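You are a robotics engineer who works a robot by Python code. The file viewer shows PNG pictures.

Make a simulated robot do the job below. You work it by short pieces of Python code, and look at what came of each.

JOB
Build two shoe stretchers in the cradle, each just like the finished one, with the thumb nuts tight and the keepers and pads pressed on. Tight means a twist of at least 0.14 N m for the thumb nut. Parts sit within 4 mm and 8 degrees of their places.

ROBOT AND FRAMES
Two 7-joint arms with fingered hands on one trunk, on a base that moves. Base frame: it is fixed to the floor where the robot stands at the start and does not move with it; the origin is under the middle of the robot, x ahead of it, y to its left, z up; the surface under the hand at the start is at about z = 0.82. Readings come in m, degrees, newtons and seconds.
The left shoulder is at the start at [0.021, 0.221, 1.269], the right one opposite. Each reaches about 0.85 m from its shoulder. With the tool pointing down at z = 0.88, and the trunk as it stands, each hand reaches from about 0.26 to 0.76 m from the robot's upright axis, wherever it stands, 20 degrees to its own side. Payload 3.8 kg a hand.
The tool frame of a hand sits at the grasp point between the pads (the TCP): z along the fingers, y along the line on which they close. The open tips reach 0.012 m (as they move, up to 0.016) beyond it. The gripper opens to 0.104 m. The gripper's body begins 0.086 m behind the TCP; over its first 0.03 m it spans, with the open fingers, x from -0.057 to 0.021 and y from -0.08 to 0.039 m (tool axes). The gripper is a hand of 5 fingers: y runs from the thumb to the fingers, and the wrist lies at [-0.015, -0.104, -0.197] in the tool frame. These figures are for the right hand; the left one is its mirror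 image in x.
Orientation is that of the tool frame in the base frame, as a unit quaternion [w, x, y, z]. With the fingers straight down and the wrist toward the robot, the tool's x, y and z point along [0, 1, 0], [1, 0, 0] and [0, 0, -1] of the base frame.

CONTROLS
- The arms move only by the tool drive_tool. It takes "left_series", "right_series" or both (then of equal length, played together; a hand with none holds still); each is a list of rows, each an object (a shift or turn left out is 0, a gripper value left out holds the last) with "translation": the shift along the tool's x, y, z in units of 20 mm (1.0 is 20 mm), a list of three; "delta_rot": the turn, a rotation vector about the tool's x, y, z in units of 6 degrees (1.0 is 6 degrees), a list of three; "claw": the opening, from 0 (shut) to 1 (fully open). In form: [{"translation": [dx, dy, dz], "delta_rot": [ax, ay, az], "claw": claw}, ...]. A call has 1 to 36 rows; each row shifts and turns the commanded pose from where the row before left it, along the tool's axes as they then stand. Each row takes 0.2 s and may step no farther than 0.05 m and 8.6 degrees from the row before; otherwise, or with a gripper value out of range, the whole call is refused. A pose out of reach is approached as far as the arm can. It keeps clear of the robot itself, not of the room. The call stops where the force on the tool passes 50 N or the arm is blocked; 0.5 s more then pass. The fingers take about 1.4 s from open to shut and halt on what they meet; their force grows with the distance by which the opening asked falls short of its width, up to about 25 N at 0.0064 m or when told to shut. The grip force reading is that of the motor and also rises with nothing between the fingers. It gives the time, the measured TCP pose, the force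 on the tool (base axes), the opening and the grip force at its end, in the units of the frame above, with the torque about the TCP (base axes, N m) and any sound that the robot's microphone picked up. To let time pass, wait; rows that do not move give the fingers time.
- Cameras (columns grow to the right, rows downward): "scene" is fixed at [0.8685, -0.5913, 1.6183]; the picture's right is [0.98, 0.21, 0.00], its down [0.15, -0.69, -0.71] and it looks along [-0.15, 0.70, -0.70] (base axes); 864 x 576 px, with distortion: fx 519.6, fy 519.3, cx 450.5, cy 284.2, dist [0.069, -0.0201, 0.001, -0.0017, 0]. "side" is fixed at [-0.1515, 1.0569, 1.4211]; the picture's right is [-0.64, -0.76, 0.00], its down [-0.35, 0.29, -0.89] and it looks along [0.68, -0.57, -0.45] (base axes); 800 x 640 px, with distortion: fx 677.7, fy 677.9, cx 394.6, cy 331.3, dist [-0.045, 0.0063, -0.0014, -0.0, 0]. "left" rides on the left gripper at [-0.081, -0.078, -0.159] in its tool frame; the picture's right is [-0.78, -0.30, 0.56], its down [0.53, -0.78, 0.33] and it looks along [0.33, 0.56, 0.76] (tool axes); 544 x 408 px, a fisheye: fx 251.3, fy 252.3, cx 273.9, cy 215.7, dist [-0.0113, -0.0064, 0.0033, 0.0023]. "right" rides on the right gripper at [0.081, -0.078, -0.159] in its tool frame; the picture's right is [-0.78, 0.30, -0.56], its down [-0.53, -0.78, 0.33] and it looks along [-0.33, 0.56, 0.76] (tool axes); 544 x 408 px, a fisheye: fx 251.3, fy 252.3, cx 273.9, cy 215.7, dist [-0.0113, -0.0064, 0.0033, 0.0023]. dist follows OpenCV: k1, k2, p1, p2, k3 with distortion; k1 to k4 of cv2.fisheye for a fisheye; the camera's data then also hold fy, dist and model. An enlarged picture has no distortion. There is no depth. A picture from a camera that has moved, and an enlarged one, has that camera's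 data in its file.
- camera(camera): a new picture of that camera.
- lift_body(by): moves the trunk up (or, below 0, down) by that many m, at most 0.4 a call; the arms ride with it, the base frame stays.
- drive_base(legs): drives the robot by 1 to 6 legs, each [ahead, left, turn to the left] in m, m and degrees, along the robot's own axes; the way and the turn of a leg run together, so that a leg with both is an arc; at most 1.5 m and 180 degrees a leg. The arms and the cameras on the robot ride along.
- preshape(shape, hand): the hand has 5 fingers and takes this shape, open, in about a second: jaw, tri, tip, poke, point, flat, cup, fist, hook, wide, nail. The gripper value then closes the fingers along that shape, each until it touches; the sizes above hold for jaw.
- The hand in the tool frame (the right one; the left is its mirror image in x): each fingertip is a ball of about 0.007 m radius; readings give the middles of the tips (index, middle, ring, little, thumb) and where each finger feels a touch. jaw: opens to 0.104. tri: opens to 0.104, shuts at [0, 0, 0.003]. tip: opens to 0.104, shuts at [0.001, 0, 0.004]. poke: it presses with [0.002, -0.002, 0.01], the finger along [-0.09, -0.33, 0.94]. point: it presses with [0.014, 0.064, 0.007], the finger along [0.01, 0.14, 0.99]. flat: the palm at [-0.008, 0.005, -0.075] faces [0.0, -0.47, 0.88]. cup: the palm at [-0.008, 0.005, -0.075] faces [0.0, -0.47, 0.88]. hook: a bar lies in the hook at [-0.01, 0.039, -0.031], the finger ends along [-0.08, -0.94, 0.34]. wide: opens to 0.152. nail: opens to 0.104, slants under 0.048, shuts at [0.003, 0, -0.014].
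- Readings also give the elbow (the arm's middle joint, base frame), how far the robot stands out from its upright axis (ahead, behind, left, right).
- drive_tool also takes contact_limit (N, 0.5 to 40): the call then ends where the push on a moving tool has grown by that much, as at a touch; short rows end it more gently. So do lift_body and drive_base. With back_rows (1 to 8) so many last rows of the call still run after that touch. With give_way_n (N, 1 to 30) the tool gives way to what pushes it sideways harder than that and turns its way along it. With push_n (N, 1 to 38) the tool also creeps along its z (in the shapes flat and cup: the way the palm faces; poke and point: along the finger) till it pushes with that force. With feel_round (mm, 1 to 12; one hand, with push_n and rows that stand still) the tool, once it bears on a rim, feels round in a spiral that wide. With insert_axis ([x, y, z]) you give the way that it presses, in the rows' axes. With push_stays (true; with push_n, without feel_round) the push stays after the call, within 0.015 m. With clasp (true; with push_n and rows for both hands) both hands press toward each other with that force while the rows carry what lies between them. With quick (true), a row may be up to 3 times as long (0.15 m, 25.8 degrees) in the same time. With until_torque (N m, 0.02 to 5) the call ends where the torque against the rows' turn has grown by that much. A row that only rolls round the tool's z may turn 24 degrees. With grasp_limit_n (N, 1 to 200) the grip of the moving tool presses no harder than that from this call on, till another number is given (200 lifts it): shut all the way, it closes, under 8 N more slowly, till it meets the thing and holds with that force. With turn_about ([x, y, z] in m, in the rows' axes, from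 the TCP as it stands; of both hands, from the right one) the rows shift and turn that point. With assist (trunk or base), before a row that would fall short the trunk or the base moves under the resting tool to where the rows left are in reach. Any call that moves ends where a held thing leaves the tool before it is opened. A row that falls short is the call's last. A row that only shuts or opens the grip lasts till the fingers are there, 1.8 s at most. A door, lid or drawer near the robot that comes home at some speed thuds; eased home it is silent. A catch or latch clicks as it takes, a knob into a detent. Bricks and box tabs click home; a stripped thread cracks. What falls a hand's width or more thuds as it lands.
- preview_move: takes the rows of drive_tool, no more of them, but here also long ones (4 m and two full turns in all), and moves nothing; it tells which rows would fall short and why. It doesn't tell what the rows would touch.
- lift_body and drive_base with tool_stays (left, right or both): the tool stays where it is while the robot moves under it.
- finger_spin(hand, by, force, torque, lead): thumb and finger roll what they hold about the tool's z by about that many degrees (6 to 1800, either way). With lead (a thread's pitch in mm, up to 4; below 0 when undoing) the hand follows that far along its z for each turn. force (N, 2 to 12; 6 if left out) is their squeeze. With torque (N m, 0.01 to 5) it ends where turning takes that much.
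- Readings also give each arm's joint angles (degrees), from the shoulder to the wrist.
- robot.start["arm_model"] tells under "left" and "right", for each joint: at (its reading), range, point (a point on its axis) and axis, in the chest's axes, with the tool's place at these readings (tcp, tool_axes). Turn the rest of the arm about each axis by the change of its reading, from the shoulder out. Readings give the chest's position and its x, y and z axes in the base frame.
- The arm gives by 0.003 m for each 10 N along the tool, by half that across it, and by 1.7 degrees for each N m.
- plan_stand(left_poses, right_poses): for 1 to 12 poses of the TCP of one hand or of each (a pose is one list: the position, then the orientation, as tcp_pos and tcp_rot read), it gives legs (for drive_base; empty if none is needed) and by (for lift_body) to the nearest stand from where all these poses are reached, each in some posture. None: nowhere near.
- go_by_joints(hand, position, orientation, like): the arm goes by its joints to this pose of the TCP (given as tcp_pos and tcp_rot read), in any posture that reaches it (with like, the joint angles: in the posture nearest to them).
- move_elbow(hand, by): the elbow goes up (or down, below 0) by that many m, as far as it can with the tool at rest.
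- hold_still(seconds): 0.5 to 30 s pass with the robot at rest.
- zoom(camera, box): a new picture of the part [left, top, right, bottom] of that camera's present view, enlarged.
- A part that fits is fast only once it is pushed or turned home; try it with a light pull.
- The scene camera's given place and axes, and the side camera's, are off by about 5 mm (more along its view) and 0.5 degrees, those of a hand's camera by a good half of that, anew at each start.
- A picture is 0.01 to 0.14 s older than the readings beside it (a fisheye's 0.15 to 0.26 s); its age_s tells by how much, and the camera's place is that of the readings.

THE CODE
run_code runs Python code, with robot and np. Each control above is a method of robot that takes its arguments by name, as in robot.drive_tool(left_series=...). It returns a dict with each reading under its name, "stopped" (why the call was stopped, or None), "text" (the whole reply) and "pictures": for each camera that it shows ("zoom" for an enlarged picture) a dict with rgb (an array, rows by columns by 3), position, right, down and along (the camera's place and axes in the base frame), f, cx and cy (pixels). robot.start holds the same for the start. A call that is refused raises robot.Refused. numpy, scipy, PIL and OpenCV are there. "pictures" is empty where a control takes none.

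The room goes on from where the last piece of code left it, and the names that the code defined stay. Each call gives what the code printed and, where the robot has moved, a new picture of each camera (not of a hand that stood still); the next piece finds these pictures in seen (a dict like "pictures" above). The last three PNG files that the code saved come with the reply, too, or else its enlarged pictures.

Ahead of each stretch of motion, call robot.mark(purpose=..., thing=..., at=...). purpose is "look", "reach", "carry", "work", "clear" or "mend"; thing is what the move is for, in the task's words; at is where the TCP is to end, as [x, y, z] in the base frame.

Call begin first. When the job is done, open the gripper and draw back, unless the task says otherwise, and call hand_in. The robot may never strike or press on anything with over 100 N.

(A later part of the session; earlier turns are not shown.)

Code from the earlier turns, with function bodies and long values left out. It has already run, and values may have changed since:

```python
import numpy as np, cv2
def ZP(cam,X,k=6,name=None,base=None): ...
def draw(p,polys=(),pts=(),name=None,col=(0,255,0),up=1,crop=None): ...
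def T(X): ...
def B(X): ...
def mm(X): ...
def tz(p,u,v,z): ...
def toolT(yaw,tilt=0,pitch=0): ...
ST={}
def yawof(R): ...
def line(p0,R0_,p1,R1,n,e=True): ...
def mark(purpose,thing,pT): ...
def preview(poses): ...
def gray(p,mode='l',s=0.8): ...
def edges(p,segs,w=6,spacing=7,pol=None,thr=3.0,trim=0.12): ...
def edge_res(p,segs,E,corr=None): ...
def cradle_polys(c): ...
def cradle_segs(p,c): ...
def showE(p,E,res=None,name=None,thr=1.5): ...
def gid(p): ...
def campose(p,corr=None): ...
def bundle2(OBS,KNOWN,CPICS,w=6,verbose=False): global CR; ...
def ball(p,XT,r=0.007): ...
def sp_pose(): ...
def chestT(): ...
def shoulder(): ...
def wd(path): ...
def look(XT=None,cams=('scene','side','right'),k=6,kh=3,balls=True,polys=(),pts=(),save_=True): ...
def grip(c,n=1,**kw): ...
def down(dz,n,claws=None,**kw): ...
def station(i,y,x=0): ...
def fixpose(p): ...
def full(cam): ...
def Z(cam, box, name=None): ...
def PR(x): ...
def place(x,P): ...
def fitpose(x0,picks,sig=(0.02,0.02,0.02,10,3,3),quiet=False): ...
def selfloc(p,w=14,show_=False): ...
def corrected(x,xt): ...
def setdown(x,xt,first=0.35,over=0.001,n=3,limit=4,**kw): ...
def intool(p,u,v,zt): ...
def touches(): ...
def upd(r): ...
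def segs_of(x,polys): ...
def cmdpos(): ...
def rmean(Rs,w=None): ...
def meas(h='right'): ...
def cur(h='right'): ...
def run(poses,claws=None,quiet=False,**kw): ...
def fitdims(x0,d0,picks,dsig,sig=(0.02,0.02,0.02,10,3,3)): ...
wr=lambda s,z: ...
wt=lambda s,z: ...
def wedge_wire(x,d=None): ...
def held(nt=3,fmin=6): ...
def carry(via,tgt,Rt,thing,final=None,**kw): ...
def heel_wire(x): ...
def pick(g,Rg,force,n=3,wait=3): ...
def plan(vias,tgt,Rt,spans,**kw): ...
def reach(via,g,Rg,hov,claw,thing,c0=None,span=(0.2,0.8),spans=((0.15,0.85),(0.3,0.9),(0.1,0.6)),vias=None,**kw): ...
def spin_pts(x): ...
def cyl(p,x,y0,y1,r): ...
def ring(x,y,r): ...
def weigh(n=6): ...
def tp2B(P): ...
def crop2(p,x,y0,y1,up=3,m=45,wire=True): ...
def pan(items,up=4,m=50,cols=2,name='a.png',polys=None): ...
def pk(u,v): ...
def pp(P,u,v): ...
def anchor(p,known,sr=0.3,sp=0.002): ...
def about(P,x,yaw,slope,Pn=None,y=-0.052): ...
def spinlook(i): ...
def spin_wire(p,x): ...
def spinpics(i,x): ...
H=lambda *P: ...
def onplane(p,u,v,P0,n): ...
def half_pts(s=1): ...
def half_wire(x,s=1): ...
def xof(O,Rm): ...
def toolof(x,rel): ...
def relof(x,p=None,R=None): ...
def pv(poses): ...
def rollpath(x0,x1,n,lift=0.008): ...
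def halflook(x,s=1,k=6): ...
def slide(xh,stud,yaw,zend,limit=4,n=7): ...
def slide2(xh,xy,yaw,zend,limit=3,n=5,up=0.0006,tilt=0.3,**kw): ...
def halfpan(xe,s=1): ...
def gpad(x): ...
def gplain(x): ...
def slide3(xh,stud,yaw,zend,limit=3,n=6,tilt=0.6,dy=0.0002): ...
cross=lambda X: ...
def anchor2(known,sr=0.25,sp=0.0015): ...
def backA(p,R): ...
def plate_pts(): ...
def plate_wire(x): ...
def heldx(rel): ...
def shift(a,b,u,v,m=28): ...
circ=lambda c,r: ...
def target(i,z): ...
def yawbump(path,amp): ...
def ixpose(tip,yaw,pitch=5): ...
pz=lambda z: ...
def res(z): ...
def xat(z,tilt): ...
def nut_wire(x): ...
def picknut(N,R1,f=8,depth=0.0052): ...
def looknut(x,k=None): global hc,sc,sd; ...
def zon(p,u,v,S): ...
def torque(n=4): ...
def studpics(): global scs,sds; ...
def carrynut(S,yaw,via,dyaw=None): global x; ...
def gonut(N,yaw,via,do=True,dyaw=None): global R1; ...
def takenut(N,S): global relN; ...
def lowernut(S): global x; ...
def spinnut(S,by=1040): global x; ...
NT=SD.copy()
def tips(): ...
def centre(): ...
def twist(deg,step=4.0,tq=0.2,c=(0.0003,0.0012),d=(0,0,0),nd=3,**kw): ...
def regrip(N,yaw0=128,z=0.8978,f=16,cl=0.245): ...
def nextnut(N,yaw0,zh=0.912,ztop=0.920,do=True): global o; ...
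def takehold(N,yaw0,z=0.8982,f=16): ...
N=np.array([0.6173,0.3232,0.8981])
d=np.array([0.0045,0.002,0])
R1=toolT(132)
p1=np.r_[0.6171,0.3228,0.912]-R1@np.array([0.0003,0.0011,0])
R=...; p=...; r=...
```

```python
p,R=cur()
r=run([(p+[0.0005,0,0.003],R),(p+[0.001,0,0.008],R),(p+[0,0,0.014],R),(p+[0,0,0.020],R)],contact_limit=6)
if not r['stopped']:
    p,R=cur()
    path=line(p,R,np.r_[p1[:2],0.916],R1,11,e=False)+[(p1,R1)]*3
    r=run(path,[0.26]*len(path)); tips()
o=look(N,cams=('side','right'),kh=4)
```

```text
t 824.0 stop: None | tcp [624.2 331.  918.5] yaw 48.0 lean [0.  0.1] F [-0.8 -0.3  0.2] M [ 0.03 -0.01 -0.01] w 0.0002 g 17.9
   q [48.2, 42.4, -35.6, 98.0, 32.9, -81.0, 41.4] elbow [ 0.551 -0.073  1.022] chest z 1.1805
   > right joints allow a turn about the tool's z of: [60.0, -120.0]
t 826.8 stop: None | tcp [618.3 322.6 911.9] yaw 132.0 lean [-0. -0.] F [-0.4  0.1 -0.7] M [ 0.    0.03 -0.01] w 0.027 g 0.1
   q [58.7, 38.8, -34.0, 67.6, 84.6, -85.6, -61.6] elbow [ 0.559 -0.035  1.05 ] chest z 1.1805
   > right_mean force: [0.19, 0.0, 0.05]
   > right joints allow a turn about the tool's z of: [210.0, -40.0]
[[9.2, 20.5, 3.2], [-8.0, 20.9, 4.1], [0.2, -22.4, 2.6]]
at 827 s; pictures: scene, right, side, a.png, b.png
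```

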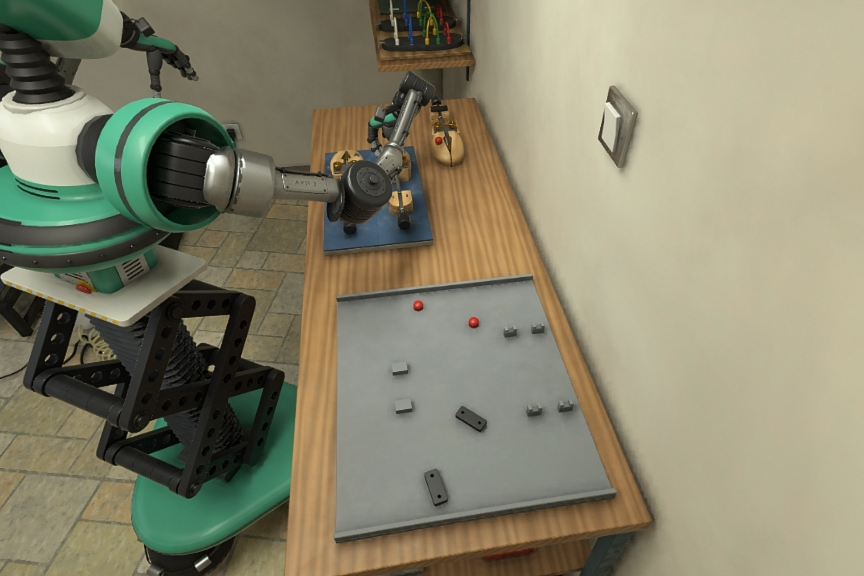

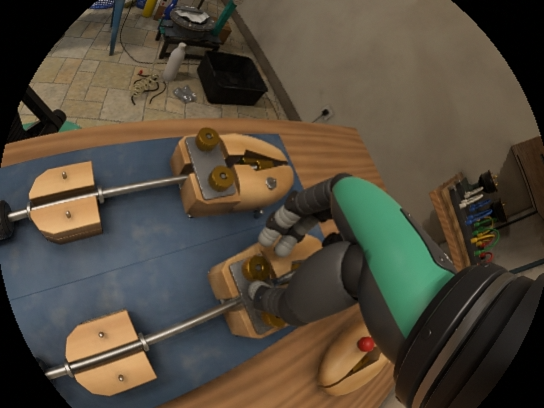

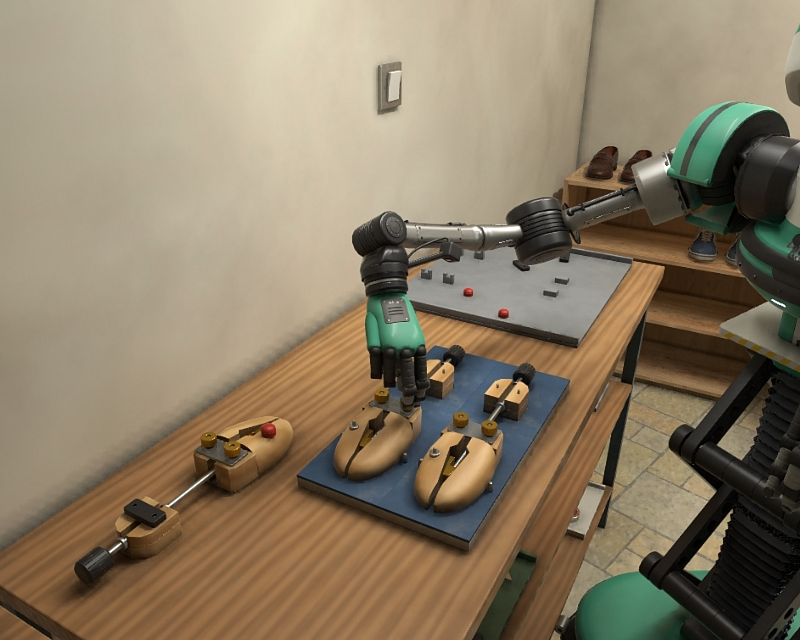

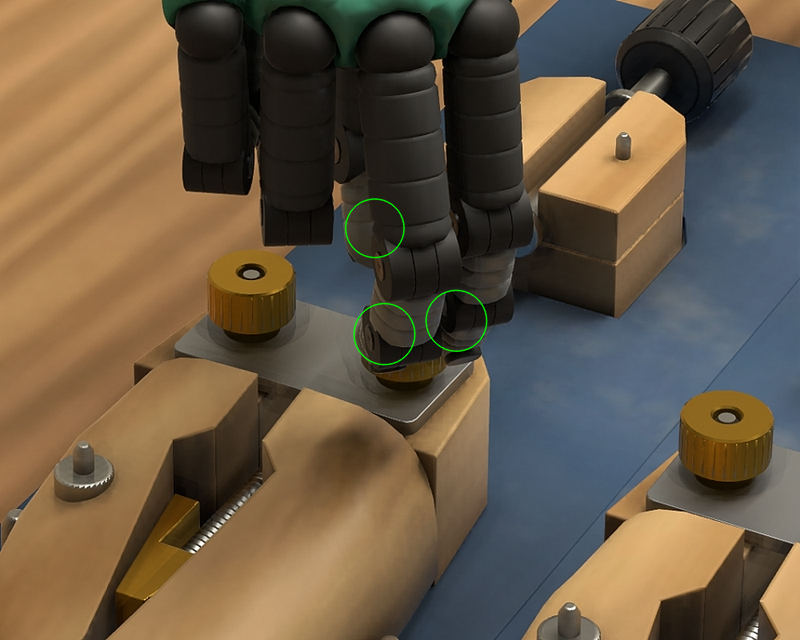

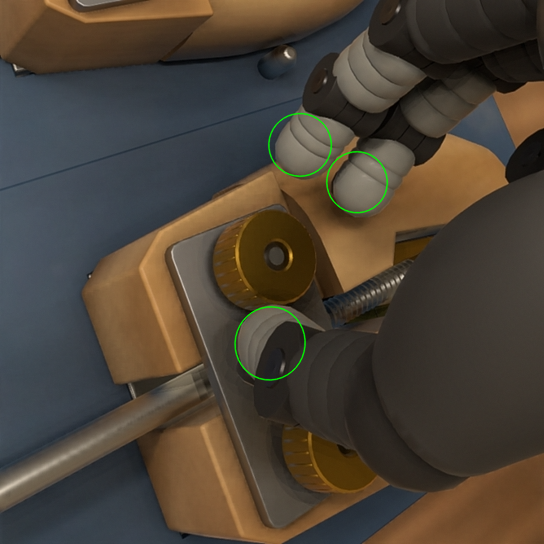

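```python
def takehold(N,yaw0,z=0.8980,f=18,cl=0.095):
    assert np.linalg.norm(cur()[0][:2]-N[:2])<0.006
    p,R=cur(); R1=toolT(yaw0); p1=np.r_[N[:2],z]-R1@np.array([0.0002,0.0011,0])
    r=run(line(p,R,p1+[0,0,0.001],R1,4),[0.26,0.26,0.22,0.22],contact_limit=4)
    if r['stopped']: return False
    r=run([(p1,R1)]*3,[cl]*3,grasp_limit_n=f)
    tips(); t=ST.get('right_touch'); 
    if not(t and all(t[i] is not None for i in (0,1,4))): return False
    c,rad=centre(); print('centre',mm(c),mm(rad)); return np.hypot(*T(ST['right_force'])[:2])<4
X=tz(o['right'],278,256,0.8979); print(mm(X))
N=X.copy(); NT[2]=X
mark('reach','thumb nut',N)
print(takehold(N,132))
o=look(N,cams=('right',),kh=6)
```

```text
[618.9 322.5 897.9]
t 828.1 stop: None | tcp [619.4 321.6 898.7] yaw 132.0 lean [-0.  0.] F [ 0.4 -0.5  0.3] M [-0.02 -0.02 -0.02] w 0.0231 g 0.1
   q [57.5, 38.7, -34.0, 67.0, 84.4, -84.5, -62.7] elbow [ 0.557 -0.041  1.047] chest z 1.1805
   > right joints allow a turn about the tool's z of: [210.0, -40.0]
t 829.3 stop: None | tcp [619.7 321.9 897.7] yaw 132.0 lean [-0.  0.] F [-0.2 -1.3 -0.2] M [ 0.    0.03 -0.01] w 0.0147 g 12.9
   q [57.6, 38.6, -34.1, 66.5, 84.4, -84.5, -63.0] elbow [ 0.557 -0.039  1.048] chest z 1.1805
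   > right_mean force: [0.59, -0.69, 0.17]
   > right_touch: [[0.0061, 0.0115, 0.005], [-0.0054, 0.009, 0.0031], -, -, [0.001, -0.0086, 0.0024]]
   > right joints allow a turn about the tool's z of: [210.0, -40.0]
[[8.3, 14.6, 4.1], [-9.7, 12.2, 3.0], [0.0, -12.8, 1.9]]
centre [2.2 1.8] 10.5
True
at 829 s; pictures: scene, right, side, a.png
```

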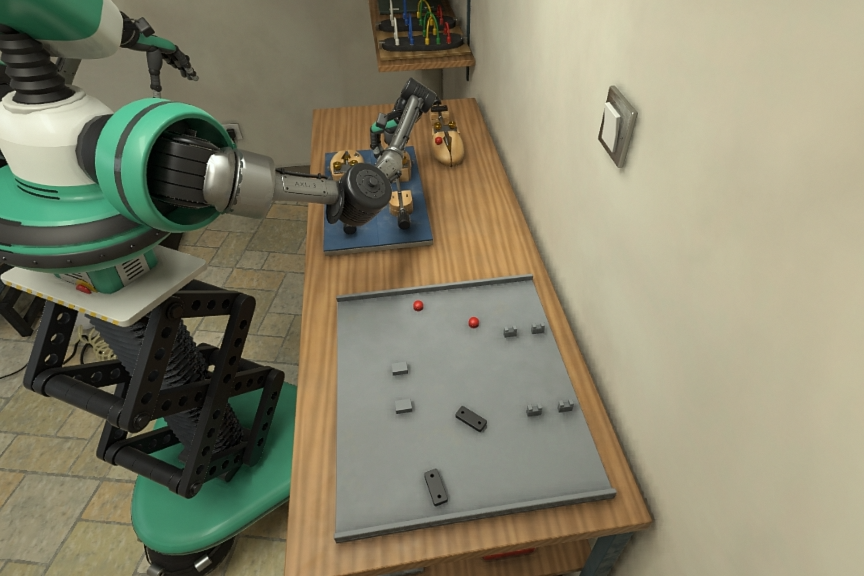

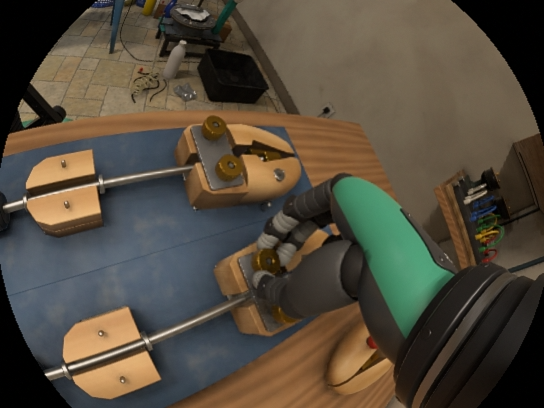

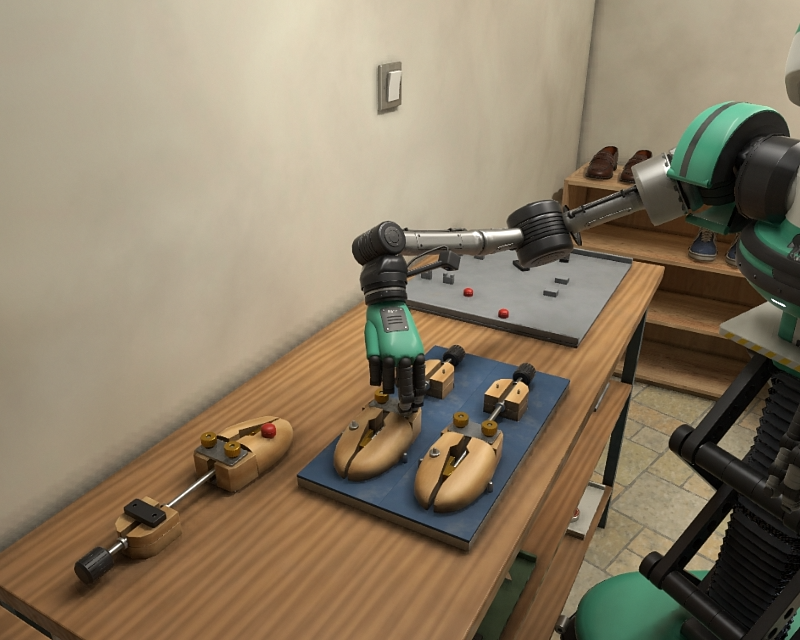

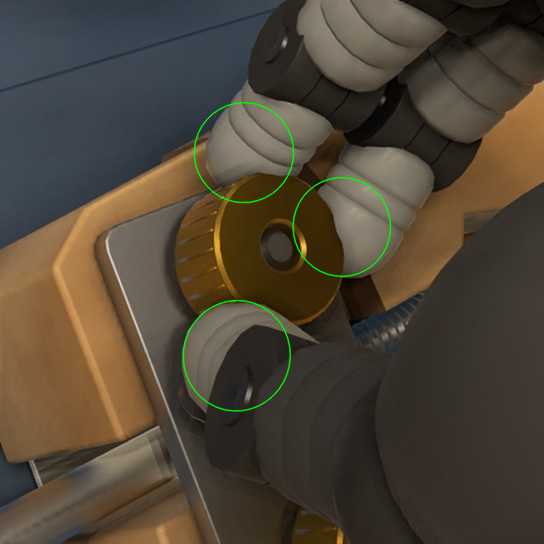

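```python
p,R=meas()
for z in (0.897,0.898,0.899):
    X=tz(o['right'],283,245,z); print(mm(X),mm(R.T@(X-p)))
sd=ZP('side',B(NT[3])); sc=ZP('scene',B(NT[3]))
pan([(sd,NT[3]),(sd,NT[2])],up=4,m=80,cols=2,name='c.png',polys=[circ(s,0.0035) for s in NT]+[circ(s,0.0097) for s in NT])
```

```text
[617.7 325.1 897. ] [-0.5  3.  -0.7]
[617.7 324.4 898. ] [ 0.1  2.5 -1.7]
[617.6 323.7 899. ] [ 0.6  2.  -2.7]
at 829 s; pictures: c.png
```

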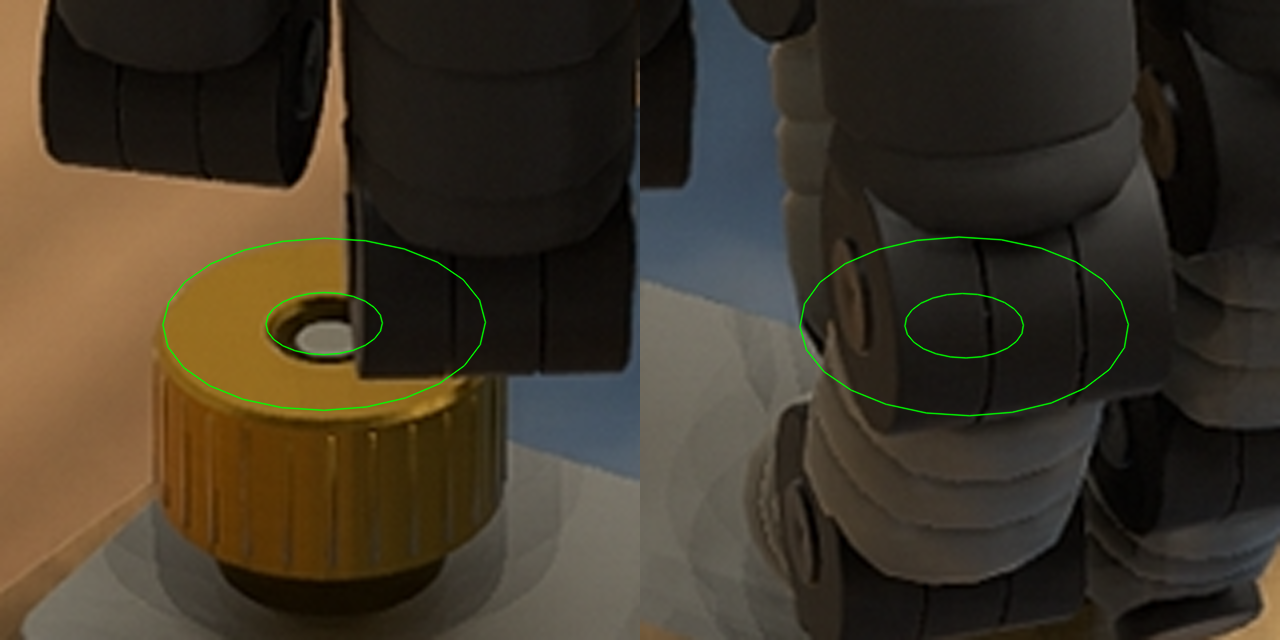

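```python
p,R=cur(); p1=p+R@np.array([0.0018,0.0004,0])
r=run([(p,R),(p,R),(p1,R),(p1,R),(p1,R),(p1,R),(p1,R)],[0.19,0.19,0.19,0.19,0.09,0.09,0.09]); tips(); print(centre())
o=look(N,cams=('right',),kh=6)
def nutintool(pic,u,v,zt=0.0):
    p,R=meas(); X=tz(pic,u,v,p[2]-zt); return R.T@(X-p)
```

```text
t 831.8 stop: None | tcp [618.4 321.1 897.6] yaw 132.0 lean [-0.1  0. ] F [2.7 0.4 0.2] M [ 0.04  0.   -0.01] w 0.0168 g 12.8
   q [57.1, 38.9, -34.0, 67.4, 84.4, -84.2, -62.5] elbow [ 0.555 -0.04   1.047] chest z 1.1805
   > right_mean force: [0.96, 0.98, 0.25]
   > right_touch: [[0.0072, 0.009, 0.0036], [-0.0052, 0.0096, 0.0029], -, -, [-0.0002, -0.0082, 0.0016]]
   > right joints allow a turn about the tool's z of: [210.0, -40.0]
[[8.4, 15.5, 2.9], [-8.6, 14.8, 2.8], [0.0, -12.6, 2.4]]
(array([0.0006, 0.0016]), np.float64(0.00987003231659538))
at 832 s; pictures: scene, side, a.png
```

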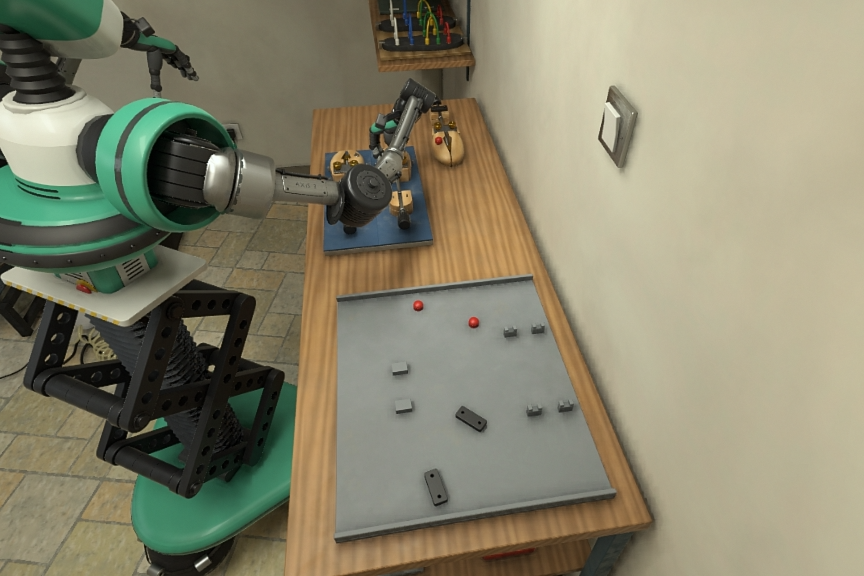

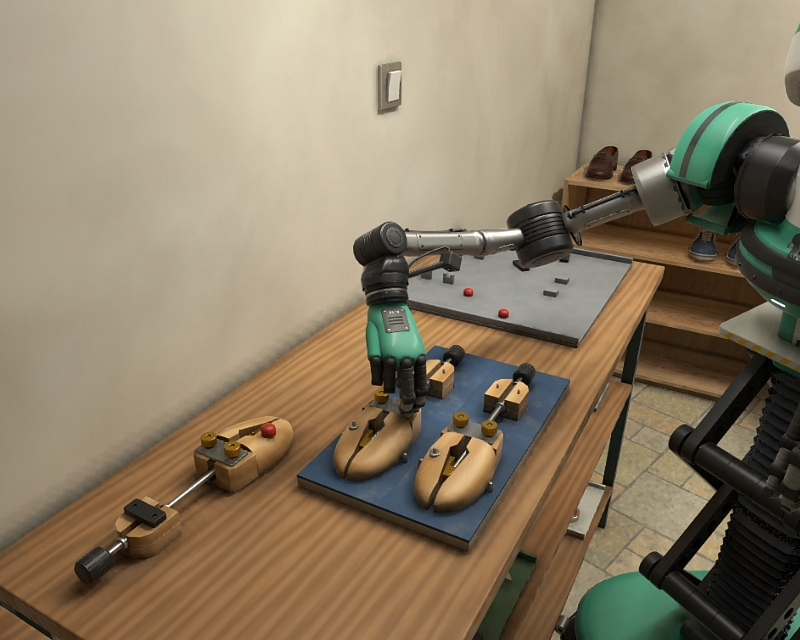

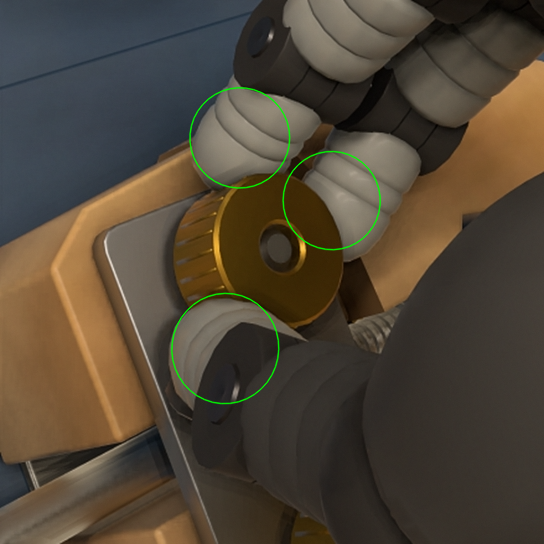

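```python
mark('work','thumb nut',cur()[0])
print(mm(nutintool(o['right'],282,246)))
r=twist(45,5,0.20,c=(0.0004,0.0014),d=(0,0,-0.0010),nd=9)
print(centre())
o=look(N,cams=('side','right'),kh=6)
```

```text
[-1.6  3.5  0. ]
t 834.6 stop: stopped in row 8 (right hand): the torque grew by the amount asked; the commanded pose is now the measured one | tcp [617.3 320.2 895.9] yaw 95.6 lean [-0.2  0.1] F [-2.5 -0.3 -0.1] M [0.01 0.07 0.11] w 0.0155 g 18.4
   q [46.8, 47.4, -33.2, 88.8, 68.3, -67.4, -16.9] elbow [ 0.561 -0.096  1.036] chest z 1.1807
   > right_touch: [[0.0063, 0.0114, 0.0035], [-0.0072, 0.0113, 0.003], -, -, [-0.0009, -0.0079, 0.0022]]
   > right joints allow a turn about the tool's z of: [110.0, -80.0]
   > stopped in row 8 (right hand): the torque grew by the amount asked; the commanded pose is now the measured one
[[9.0, 14.1, 3.2], [-9.4, 13.7, 2.7], [2.8, -13.0, 2.1]]
(array([-0.0004,  0.0029]), np.float64(0.010813938789782727))
at 835 s; pictures: scene, right, side, a.png, b.png
```

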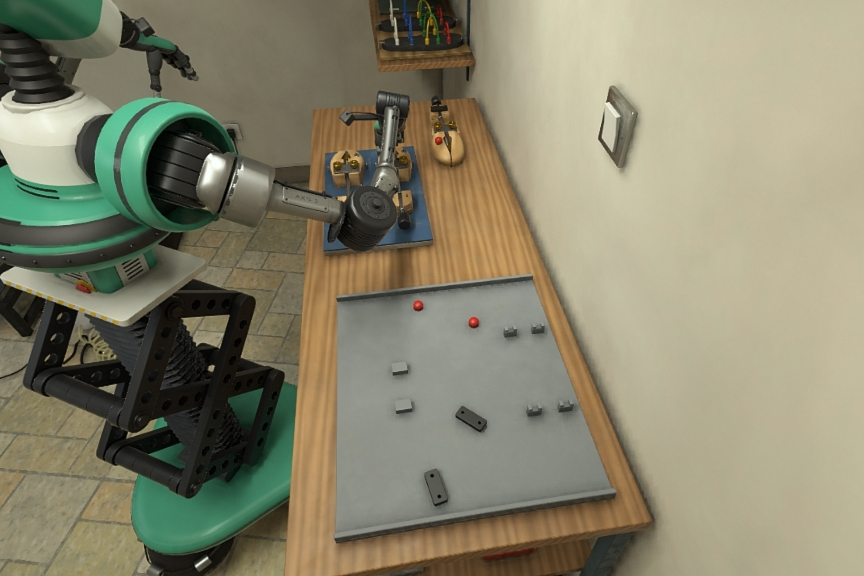

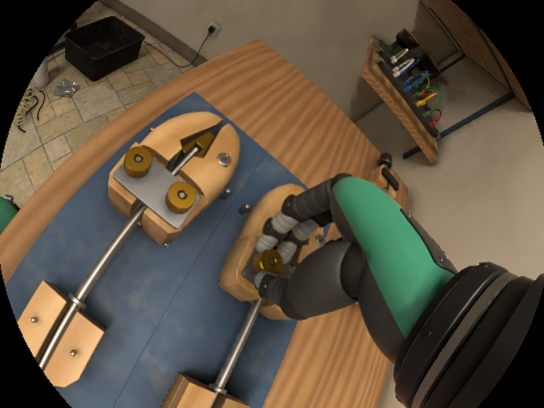

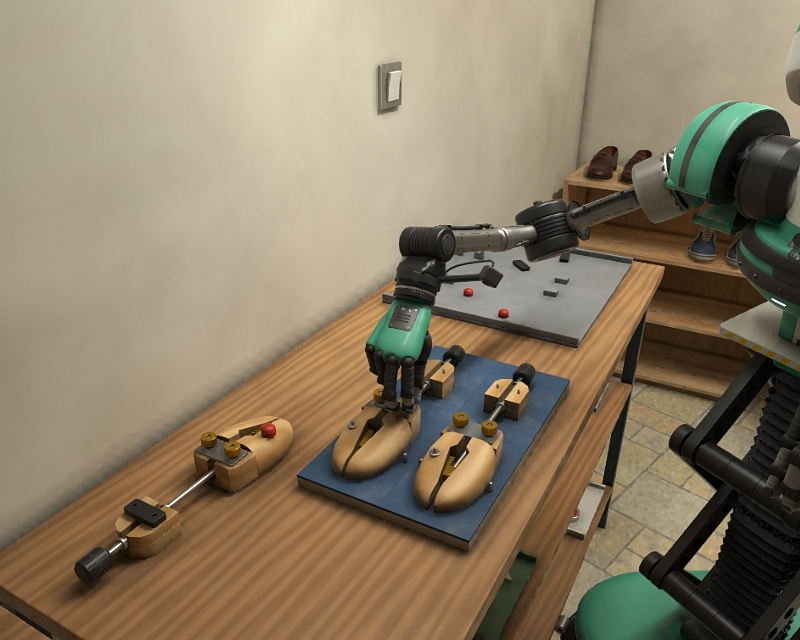

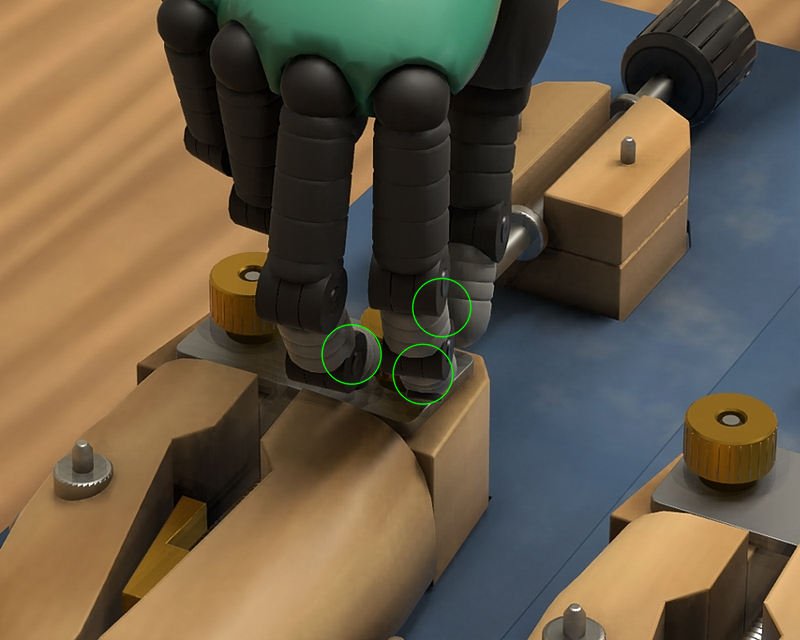

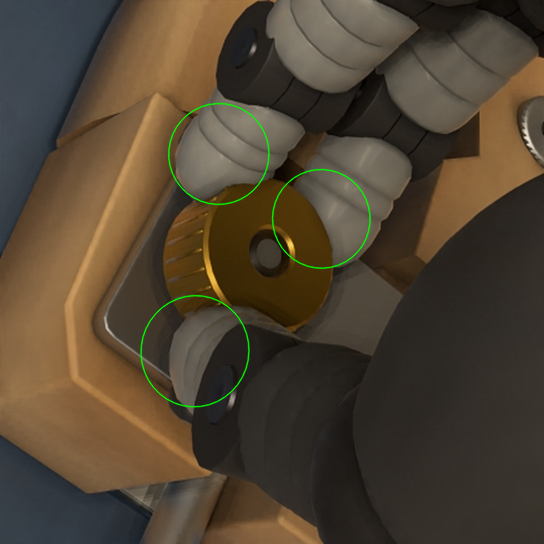

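```python
def nextnut(N,yaw0,zh=0.912,ztop=0.920,n=None,span=96):
    global o
    p,R=cur(); y0=yawof(R); R1=toolT(yaw0); p1=np.r_[N[:2],zh]-R1@np.array([0.0003,0.0011,0])
    n=n or max(8,int(np.ceil(abs(yaw0-y0)/8.0))+1); path=[(p+[0,0,0.006],R)]
    for k in range(1,n+1):
        e=np.clip((k-2)/(n-3),0,1); e=e*e*(3-2*e)
        z=np.interp(k,[0,1,2,3,n-2,n],[p[2],p[2]+0.013,ztop-0.002,ztop,ztop,zh])
        path.append((np.r_[p[:2]+(p1[:2]-p[:2])*e,z],toolT(y0+(yaw0-y0)*k/n)))
    ok=pv(path+[(p1-[0,0,0.014],R1)]+[(p1-[0,0,0.014],toolT(y)) for y in np.arange(yaw0-8,yaw0-span-1,-8)])
    if ok:
        mark('clear','thumb nut',p+[0,0,0.01]); grip(0.26,1)
        mark('reach','thumb nut',np.r_[N[:2],0.898])
        r=run(path+[path[-1]]*2,[0.26]*(len(path)+2))
        o=look(N,cams=('side','right'),kh=6)
    return ok
nextnut(NT[1],120,span=88)
```

```text
preview(22): every row is in reach
t 836.2 stop: None | tcp [613.2 325.6 901.3] yaw 95.6 lean [-0.2  0.1] F [-8.7  7.2  7.7] M [ 0.03 -0.03 -0.21] w 0.0281 g 0.0
   q [47.1, 47.2, -33.2, 89.5, 67.7, -67.2, -15.3] elbow [ 0.561 -0.094  1.034] chest z 1.1805
   > right_mean force: [-6.25, 2.67, 2.89]
   > right_touch: [-, [-0.0131, 0.0164, 0.0085], -, -, [0.0047, -0.0183, 0.0013]]
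   > right joints allow a turn about the tool's z of: [110.0, -80.0]
t 838.9 stop: None | tcp [539.  318.6 906.9] yaw 120.0 lean [0. 0.] F [ 0.4 -0.7 -0.2] M [-0.01 -0.01 -0.04] w 0.0249 g 0.0
   q [48.0, 44.6, -34.9, 93.2, 77.8, -75.0, -33.6] elbow [ 0.556 -0.082  1.03 ] chest z 1.1819
   > right_mean force: [-0.22, 0.32, -0.47]
   > right joints allow a turn about the tool's z of: [190.0, -140.0]
at 839 s; pictures: scene, right, side, a.png, b.png
```

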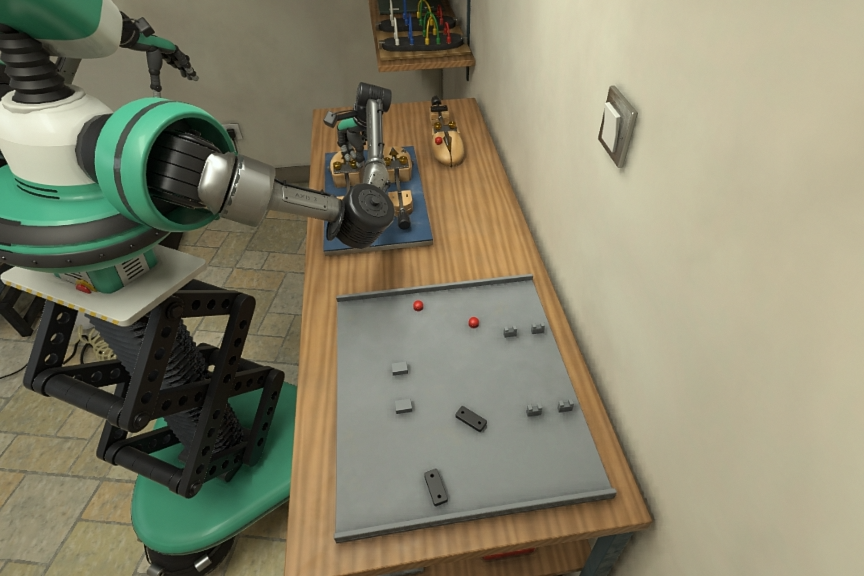

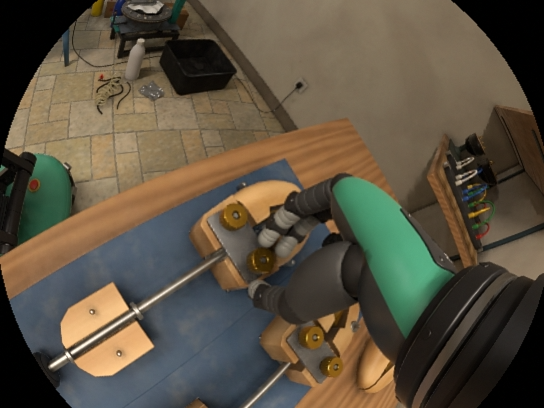

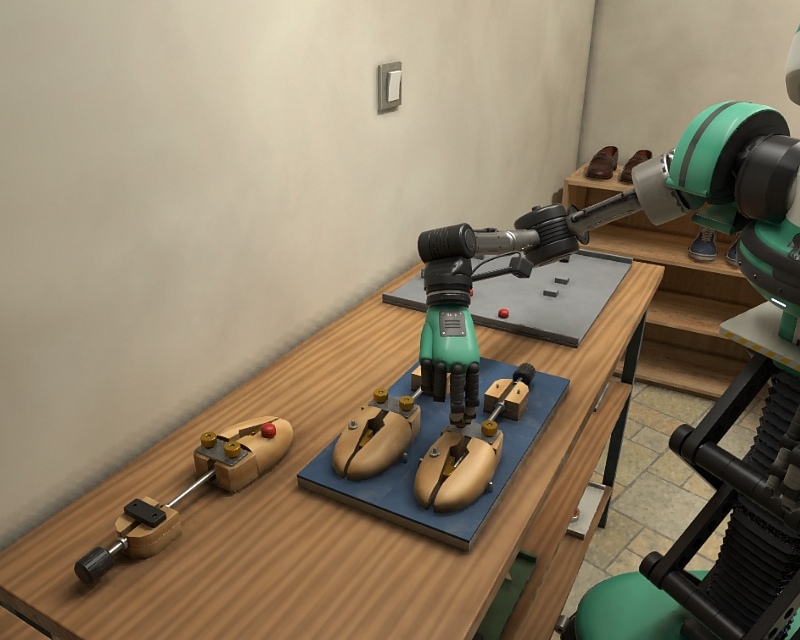

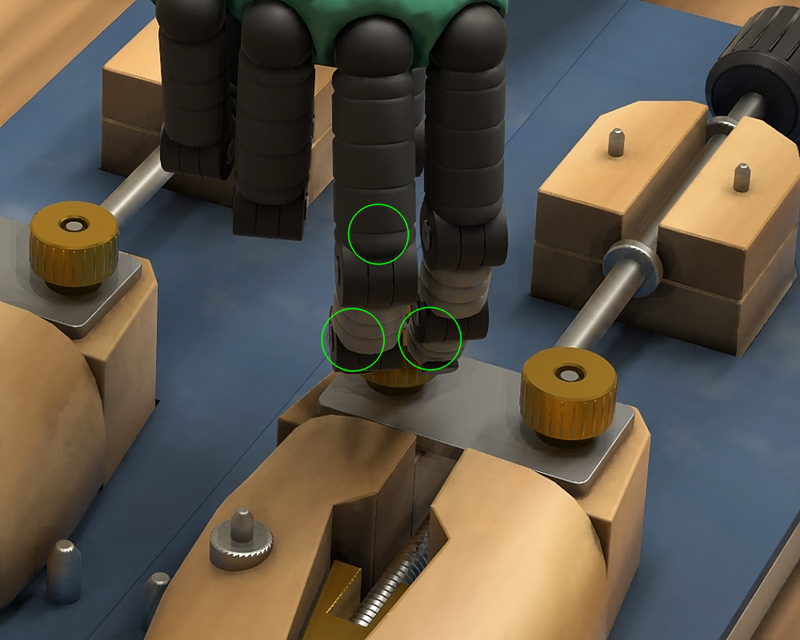

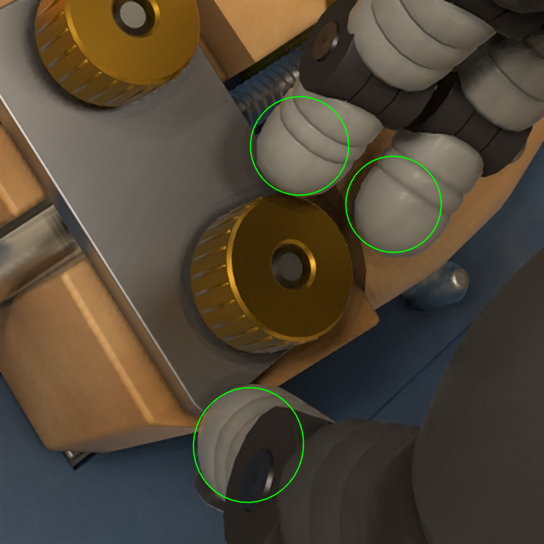

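```python
print(cur()[0],meas()[0])
hc=o['right']
cF=np.array([0.638,0.335,0.875])
sd=ZP('side',B(cF),5); sc=ZP('scene',B(cF),6)
W=[circ(s,0.0035) for s in NT]+[circ(s,0.0097) for s in NT]
draw(sd,W,name='a.png'); draw(sc,W,name='b.png')
p,R=meas()
for zt in (0.007,0.0085,0.01): print(zt,mm(nutintool(hc,294,264,zt)))
```

```text
[0.539  0.3186 0.9069] [0.539  0.3186 0.9069]
0.007 [1.4 5.5 7. ]
0.0085 [0.7 6.2 8.5]
0.01 [-0.   6.9 10. ]
at 839 s; pictures: a.png, b.png
```

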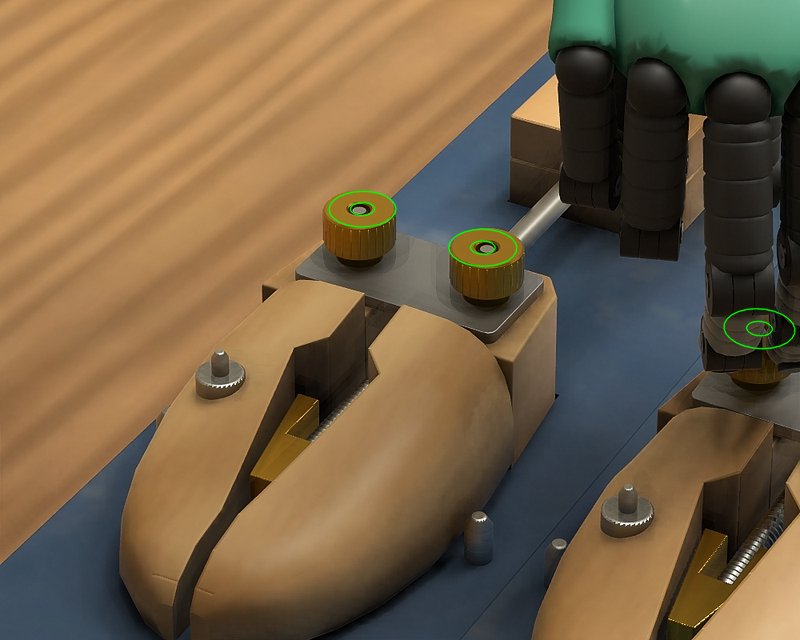

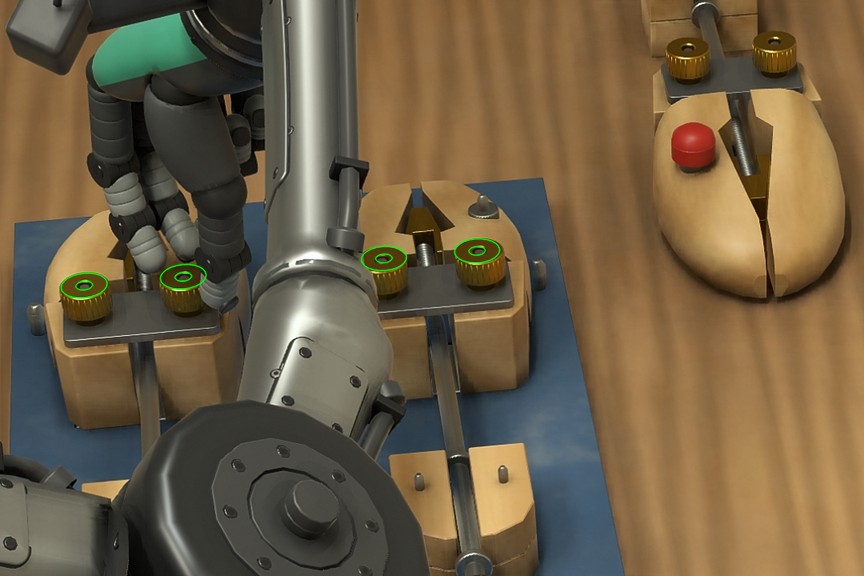

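```python
p,R=cur(); N=np.r_[(p+R@np.array([0.003,0.0047,0]))[:2],0.8979]; print(mm(N))
R1=toolT(120); p1=np.r_[N[:2],0.8982]-R1@np.array([0.0002,0.0011,0])
r=run([(p+(p1-p)*[0.5,0.5,0],R1),(p+(p1-p)*[1,1,0.1],R1),(p+(p1-p)*[1,1,0.5],R1),(p1+[0,0,0.0008],R1)],[0.26,0.26,0.22,0.22],contact_limit=4)
if not r['stopped']:
    r=run([(p1,R1)]*3,[0.09]*3,grasp_limit_n=18); tips(); print(centre())
o=look(N,cams=('right',),kh=6)
```

```text
[534.  321.1 897.9]
t 840.1 stop: None | tcp [534.5 320.  898.8] yaw 120.0 lean [-0.  0.] F [-0.7  0.4 -0.8] M [-0.    0.02  0.02] w 0.0216 g 0.0
   q [47.2, 44.4, -35.3, 93.5, 77.2, -74.0, -33.5] elbow [ 0.557 -0.086  1.023] chest z 1.1819
   > right joints allow a turn about the tool's z of: [190.0, -140.0]
t 841.5 stop: None | tcp [534.6 320.  898.2] yaw 120.0 lean [-0.  0.] F [-1.3 -1.5  0.7] M [0.01 0.03 0.  ] w 0.0165 g 12.6
   q [47.1, 44.3, -35.3, 93.5, 77.1, -73.9, -33.5] elbow [ 0.557 -0.086  1.023] chest z 1.1819
   > right_mean force: [-0.93, -0.74, 0.19]
   > right_touch: [[0.0057, 0.0106, 0.0032], [-0.007, 0.011, 0.0018], -, -, [-0.0007, -0.0084, 0.0022]]
   > right joints allow a turn about the tool's z of: [190.0, -140.0]
[[8.4, 13.5, 2.8], [-9.4, 16.9, 2.8], [-0.1, -13.0, 2.1]]
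(array([-0.0009,  0.0023]), np.float64(0.010653998750060744))
at 842 s; pictures: scene, right, side, a.png
```

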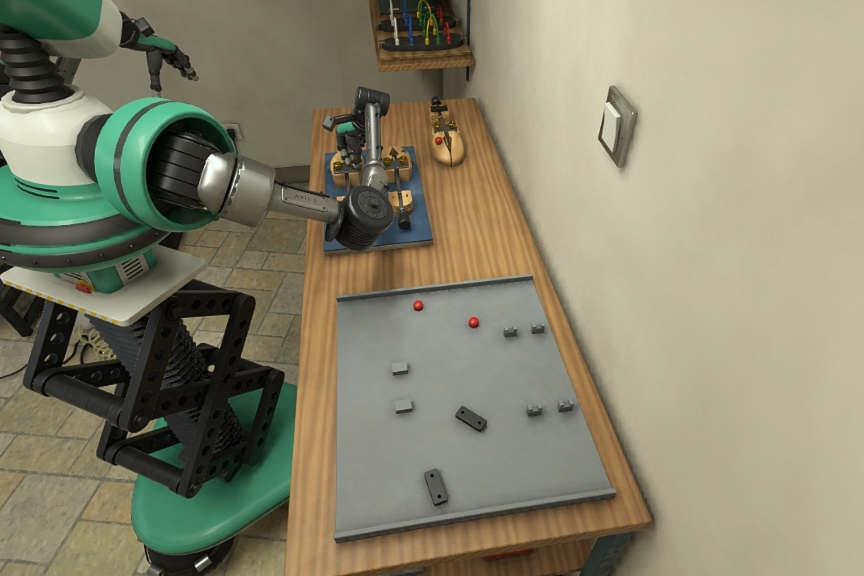

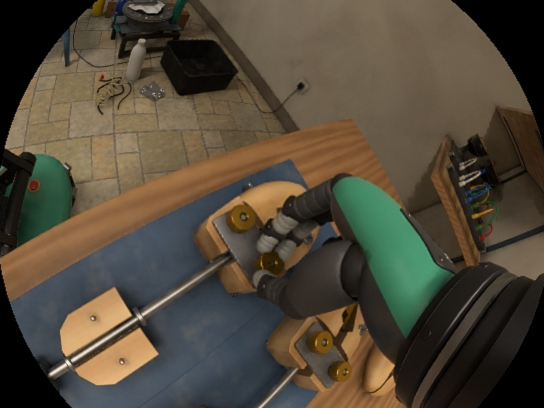

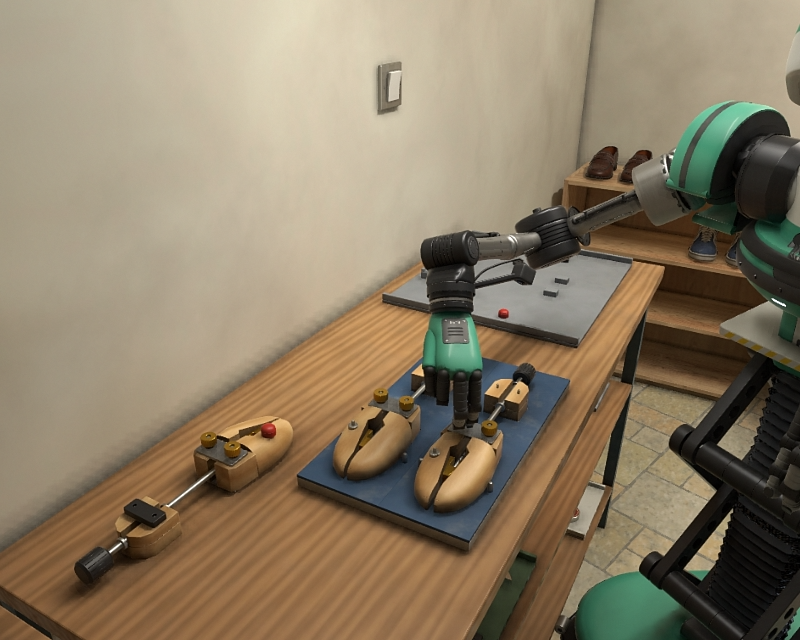

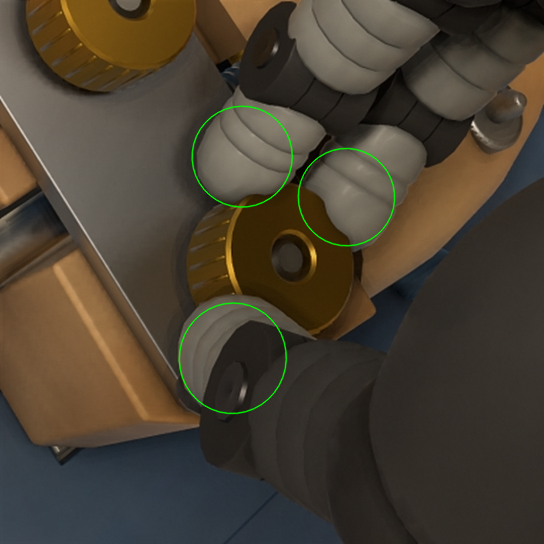

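```python
hc=o['right']
print(mm(nutintool(hc,294,258,0)))
o2=look(N,cams=('scene','side'),k=6)
pan([(o2['scene'],N-[0,0,0.004]),(o2['side'],N-[0,0,0.004])],up=5,m=80,cols=2,name='c.png',polys=nut_wire(np.r_[NT[1][:2],0.8981,0,0,0]))
```

```text
[-4.5  3.4 -0. ]
at 842 s; pictures: a.png, b.png, c.png
```

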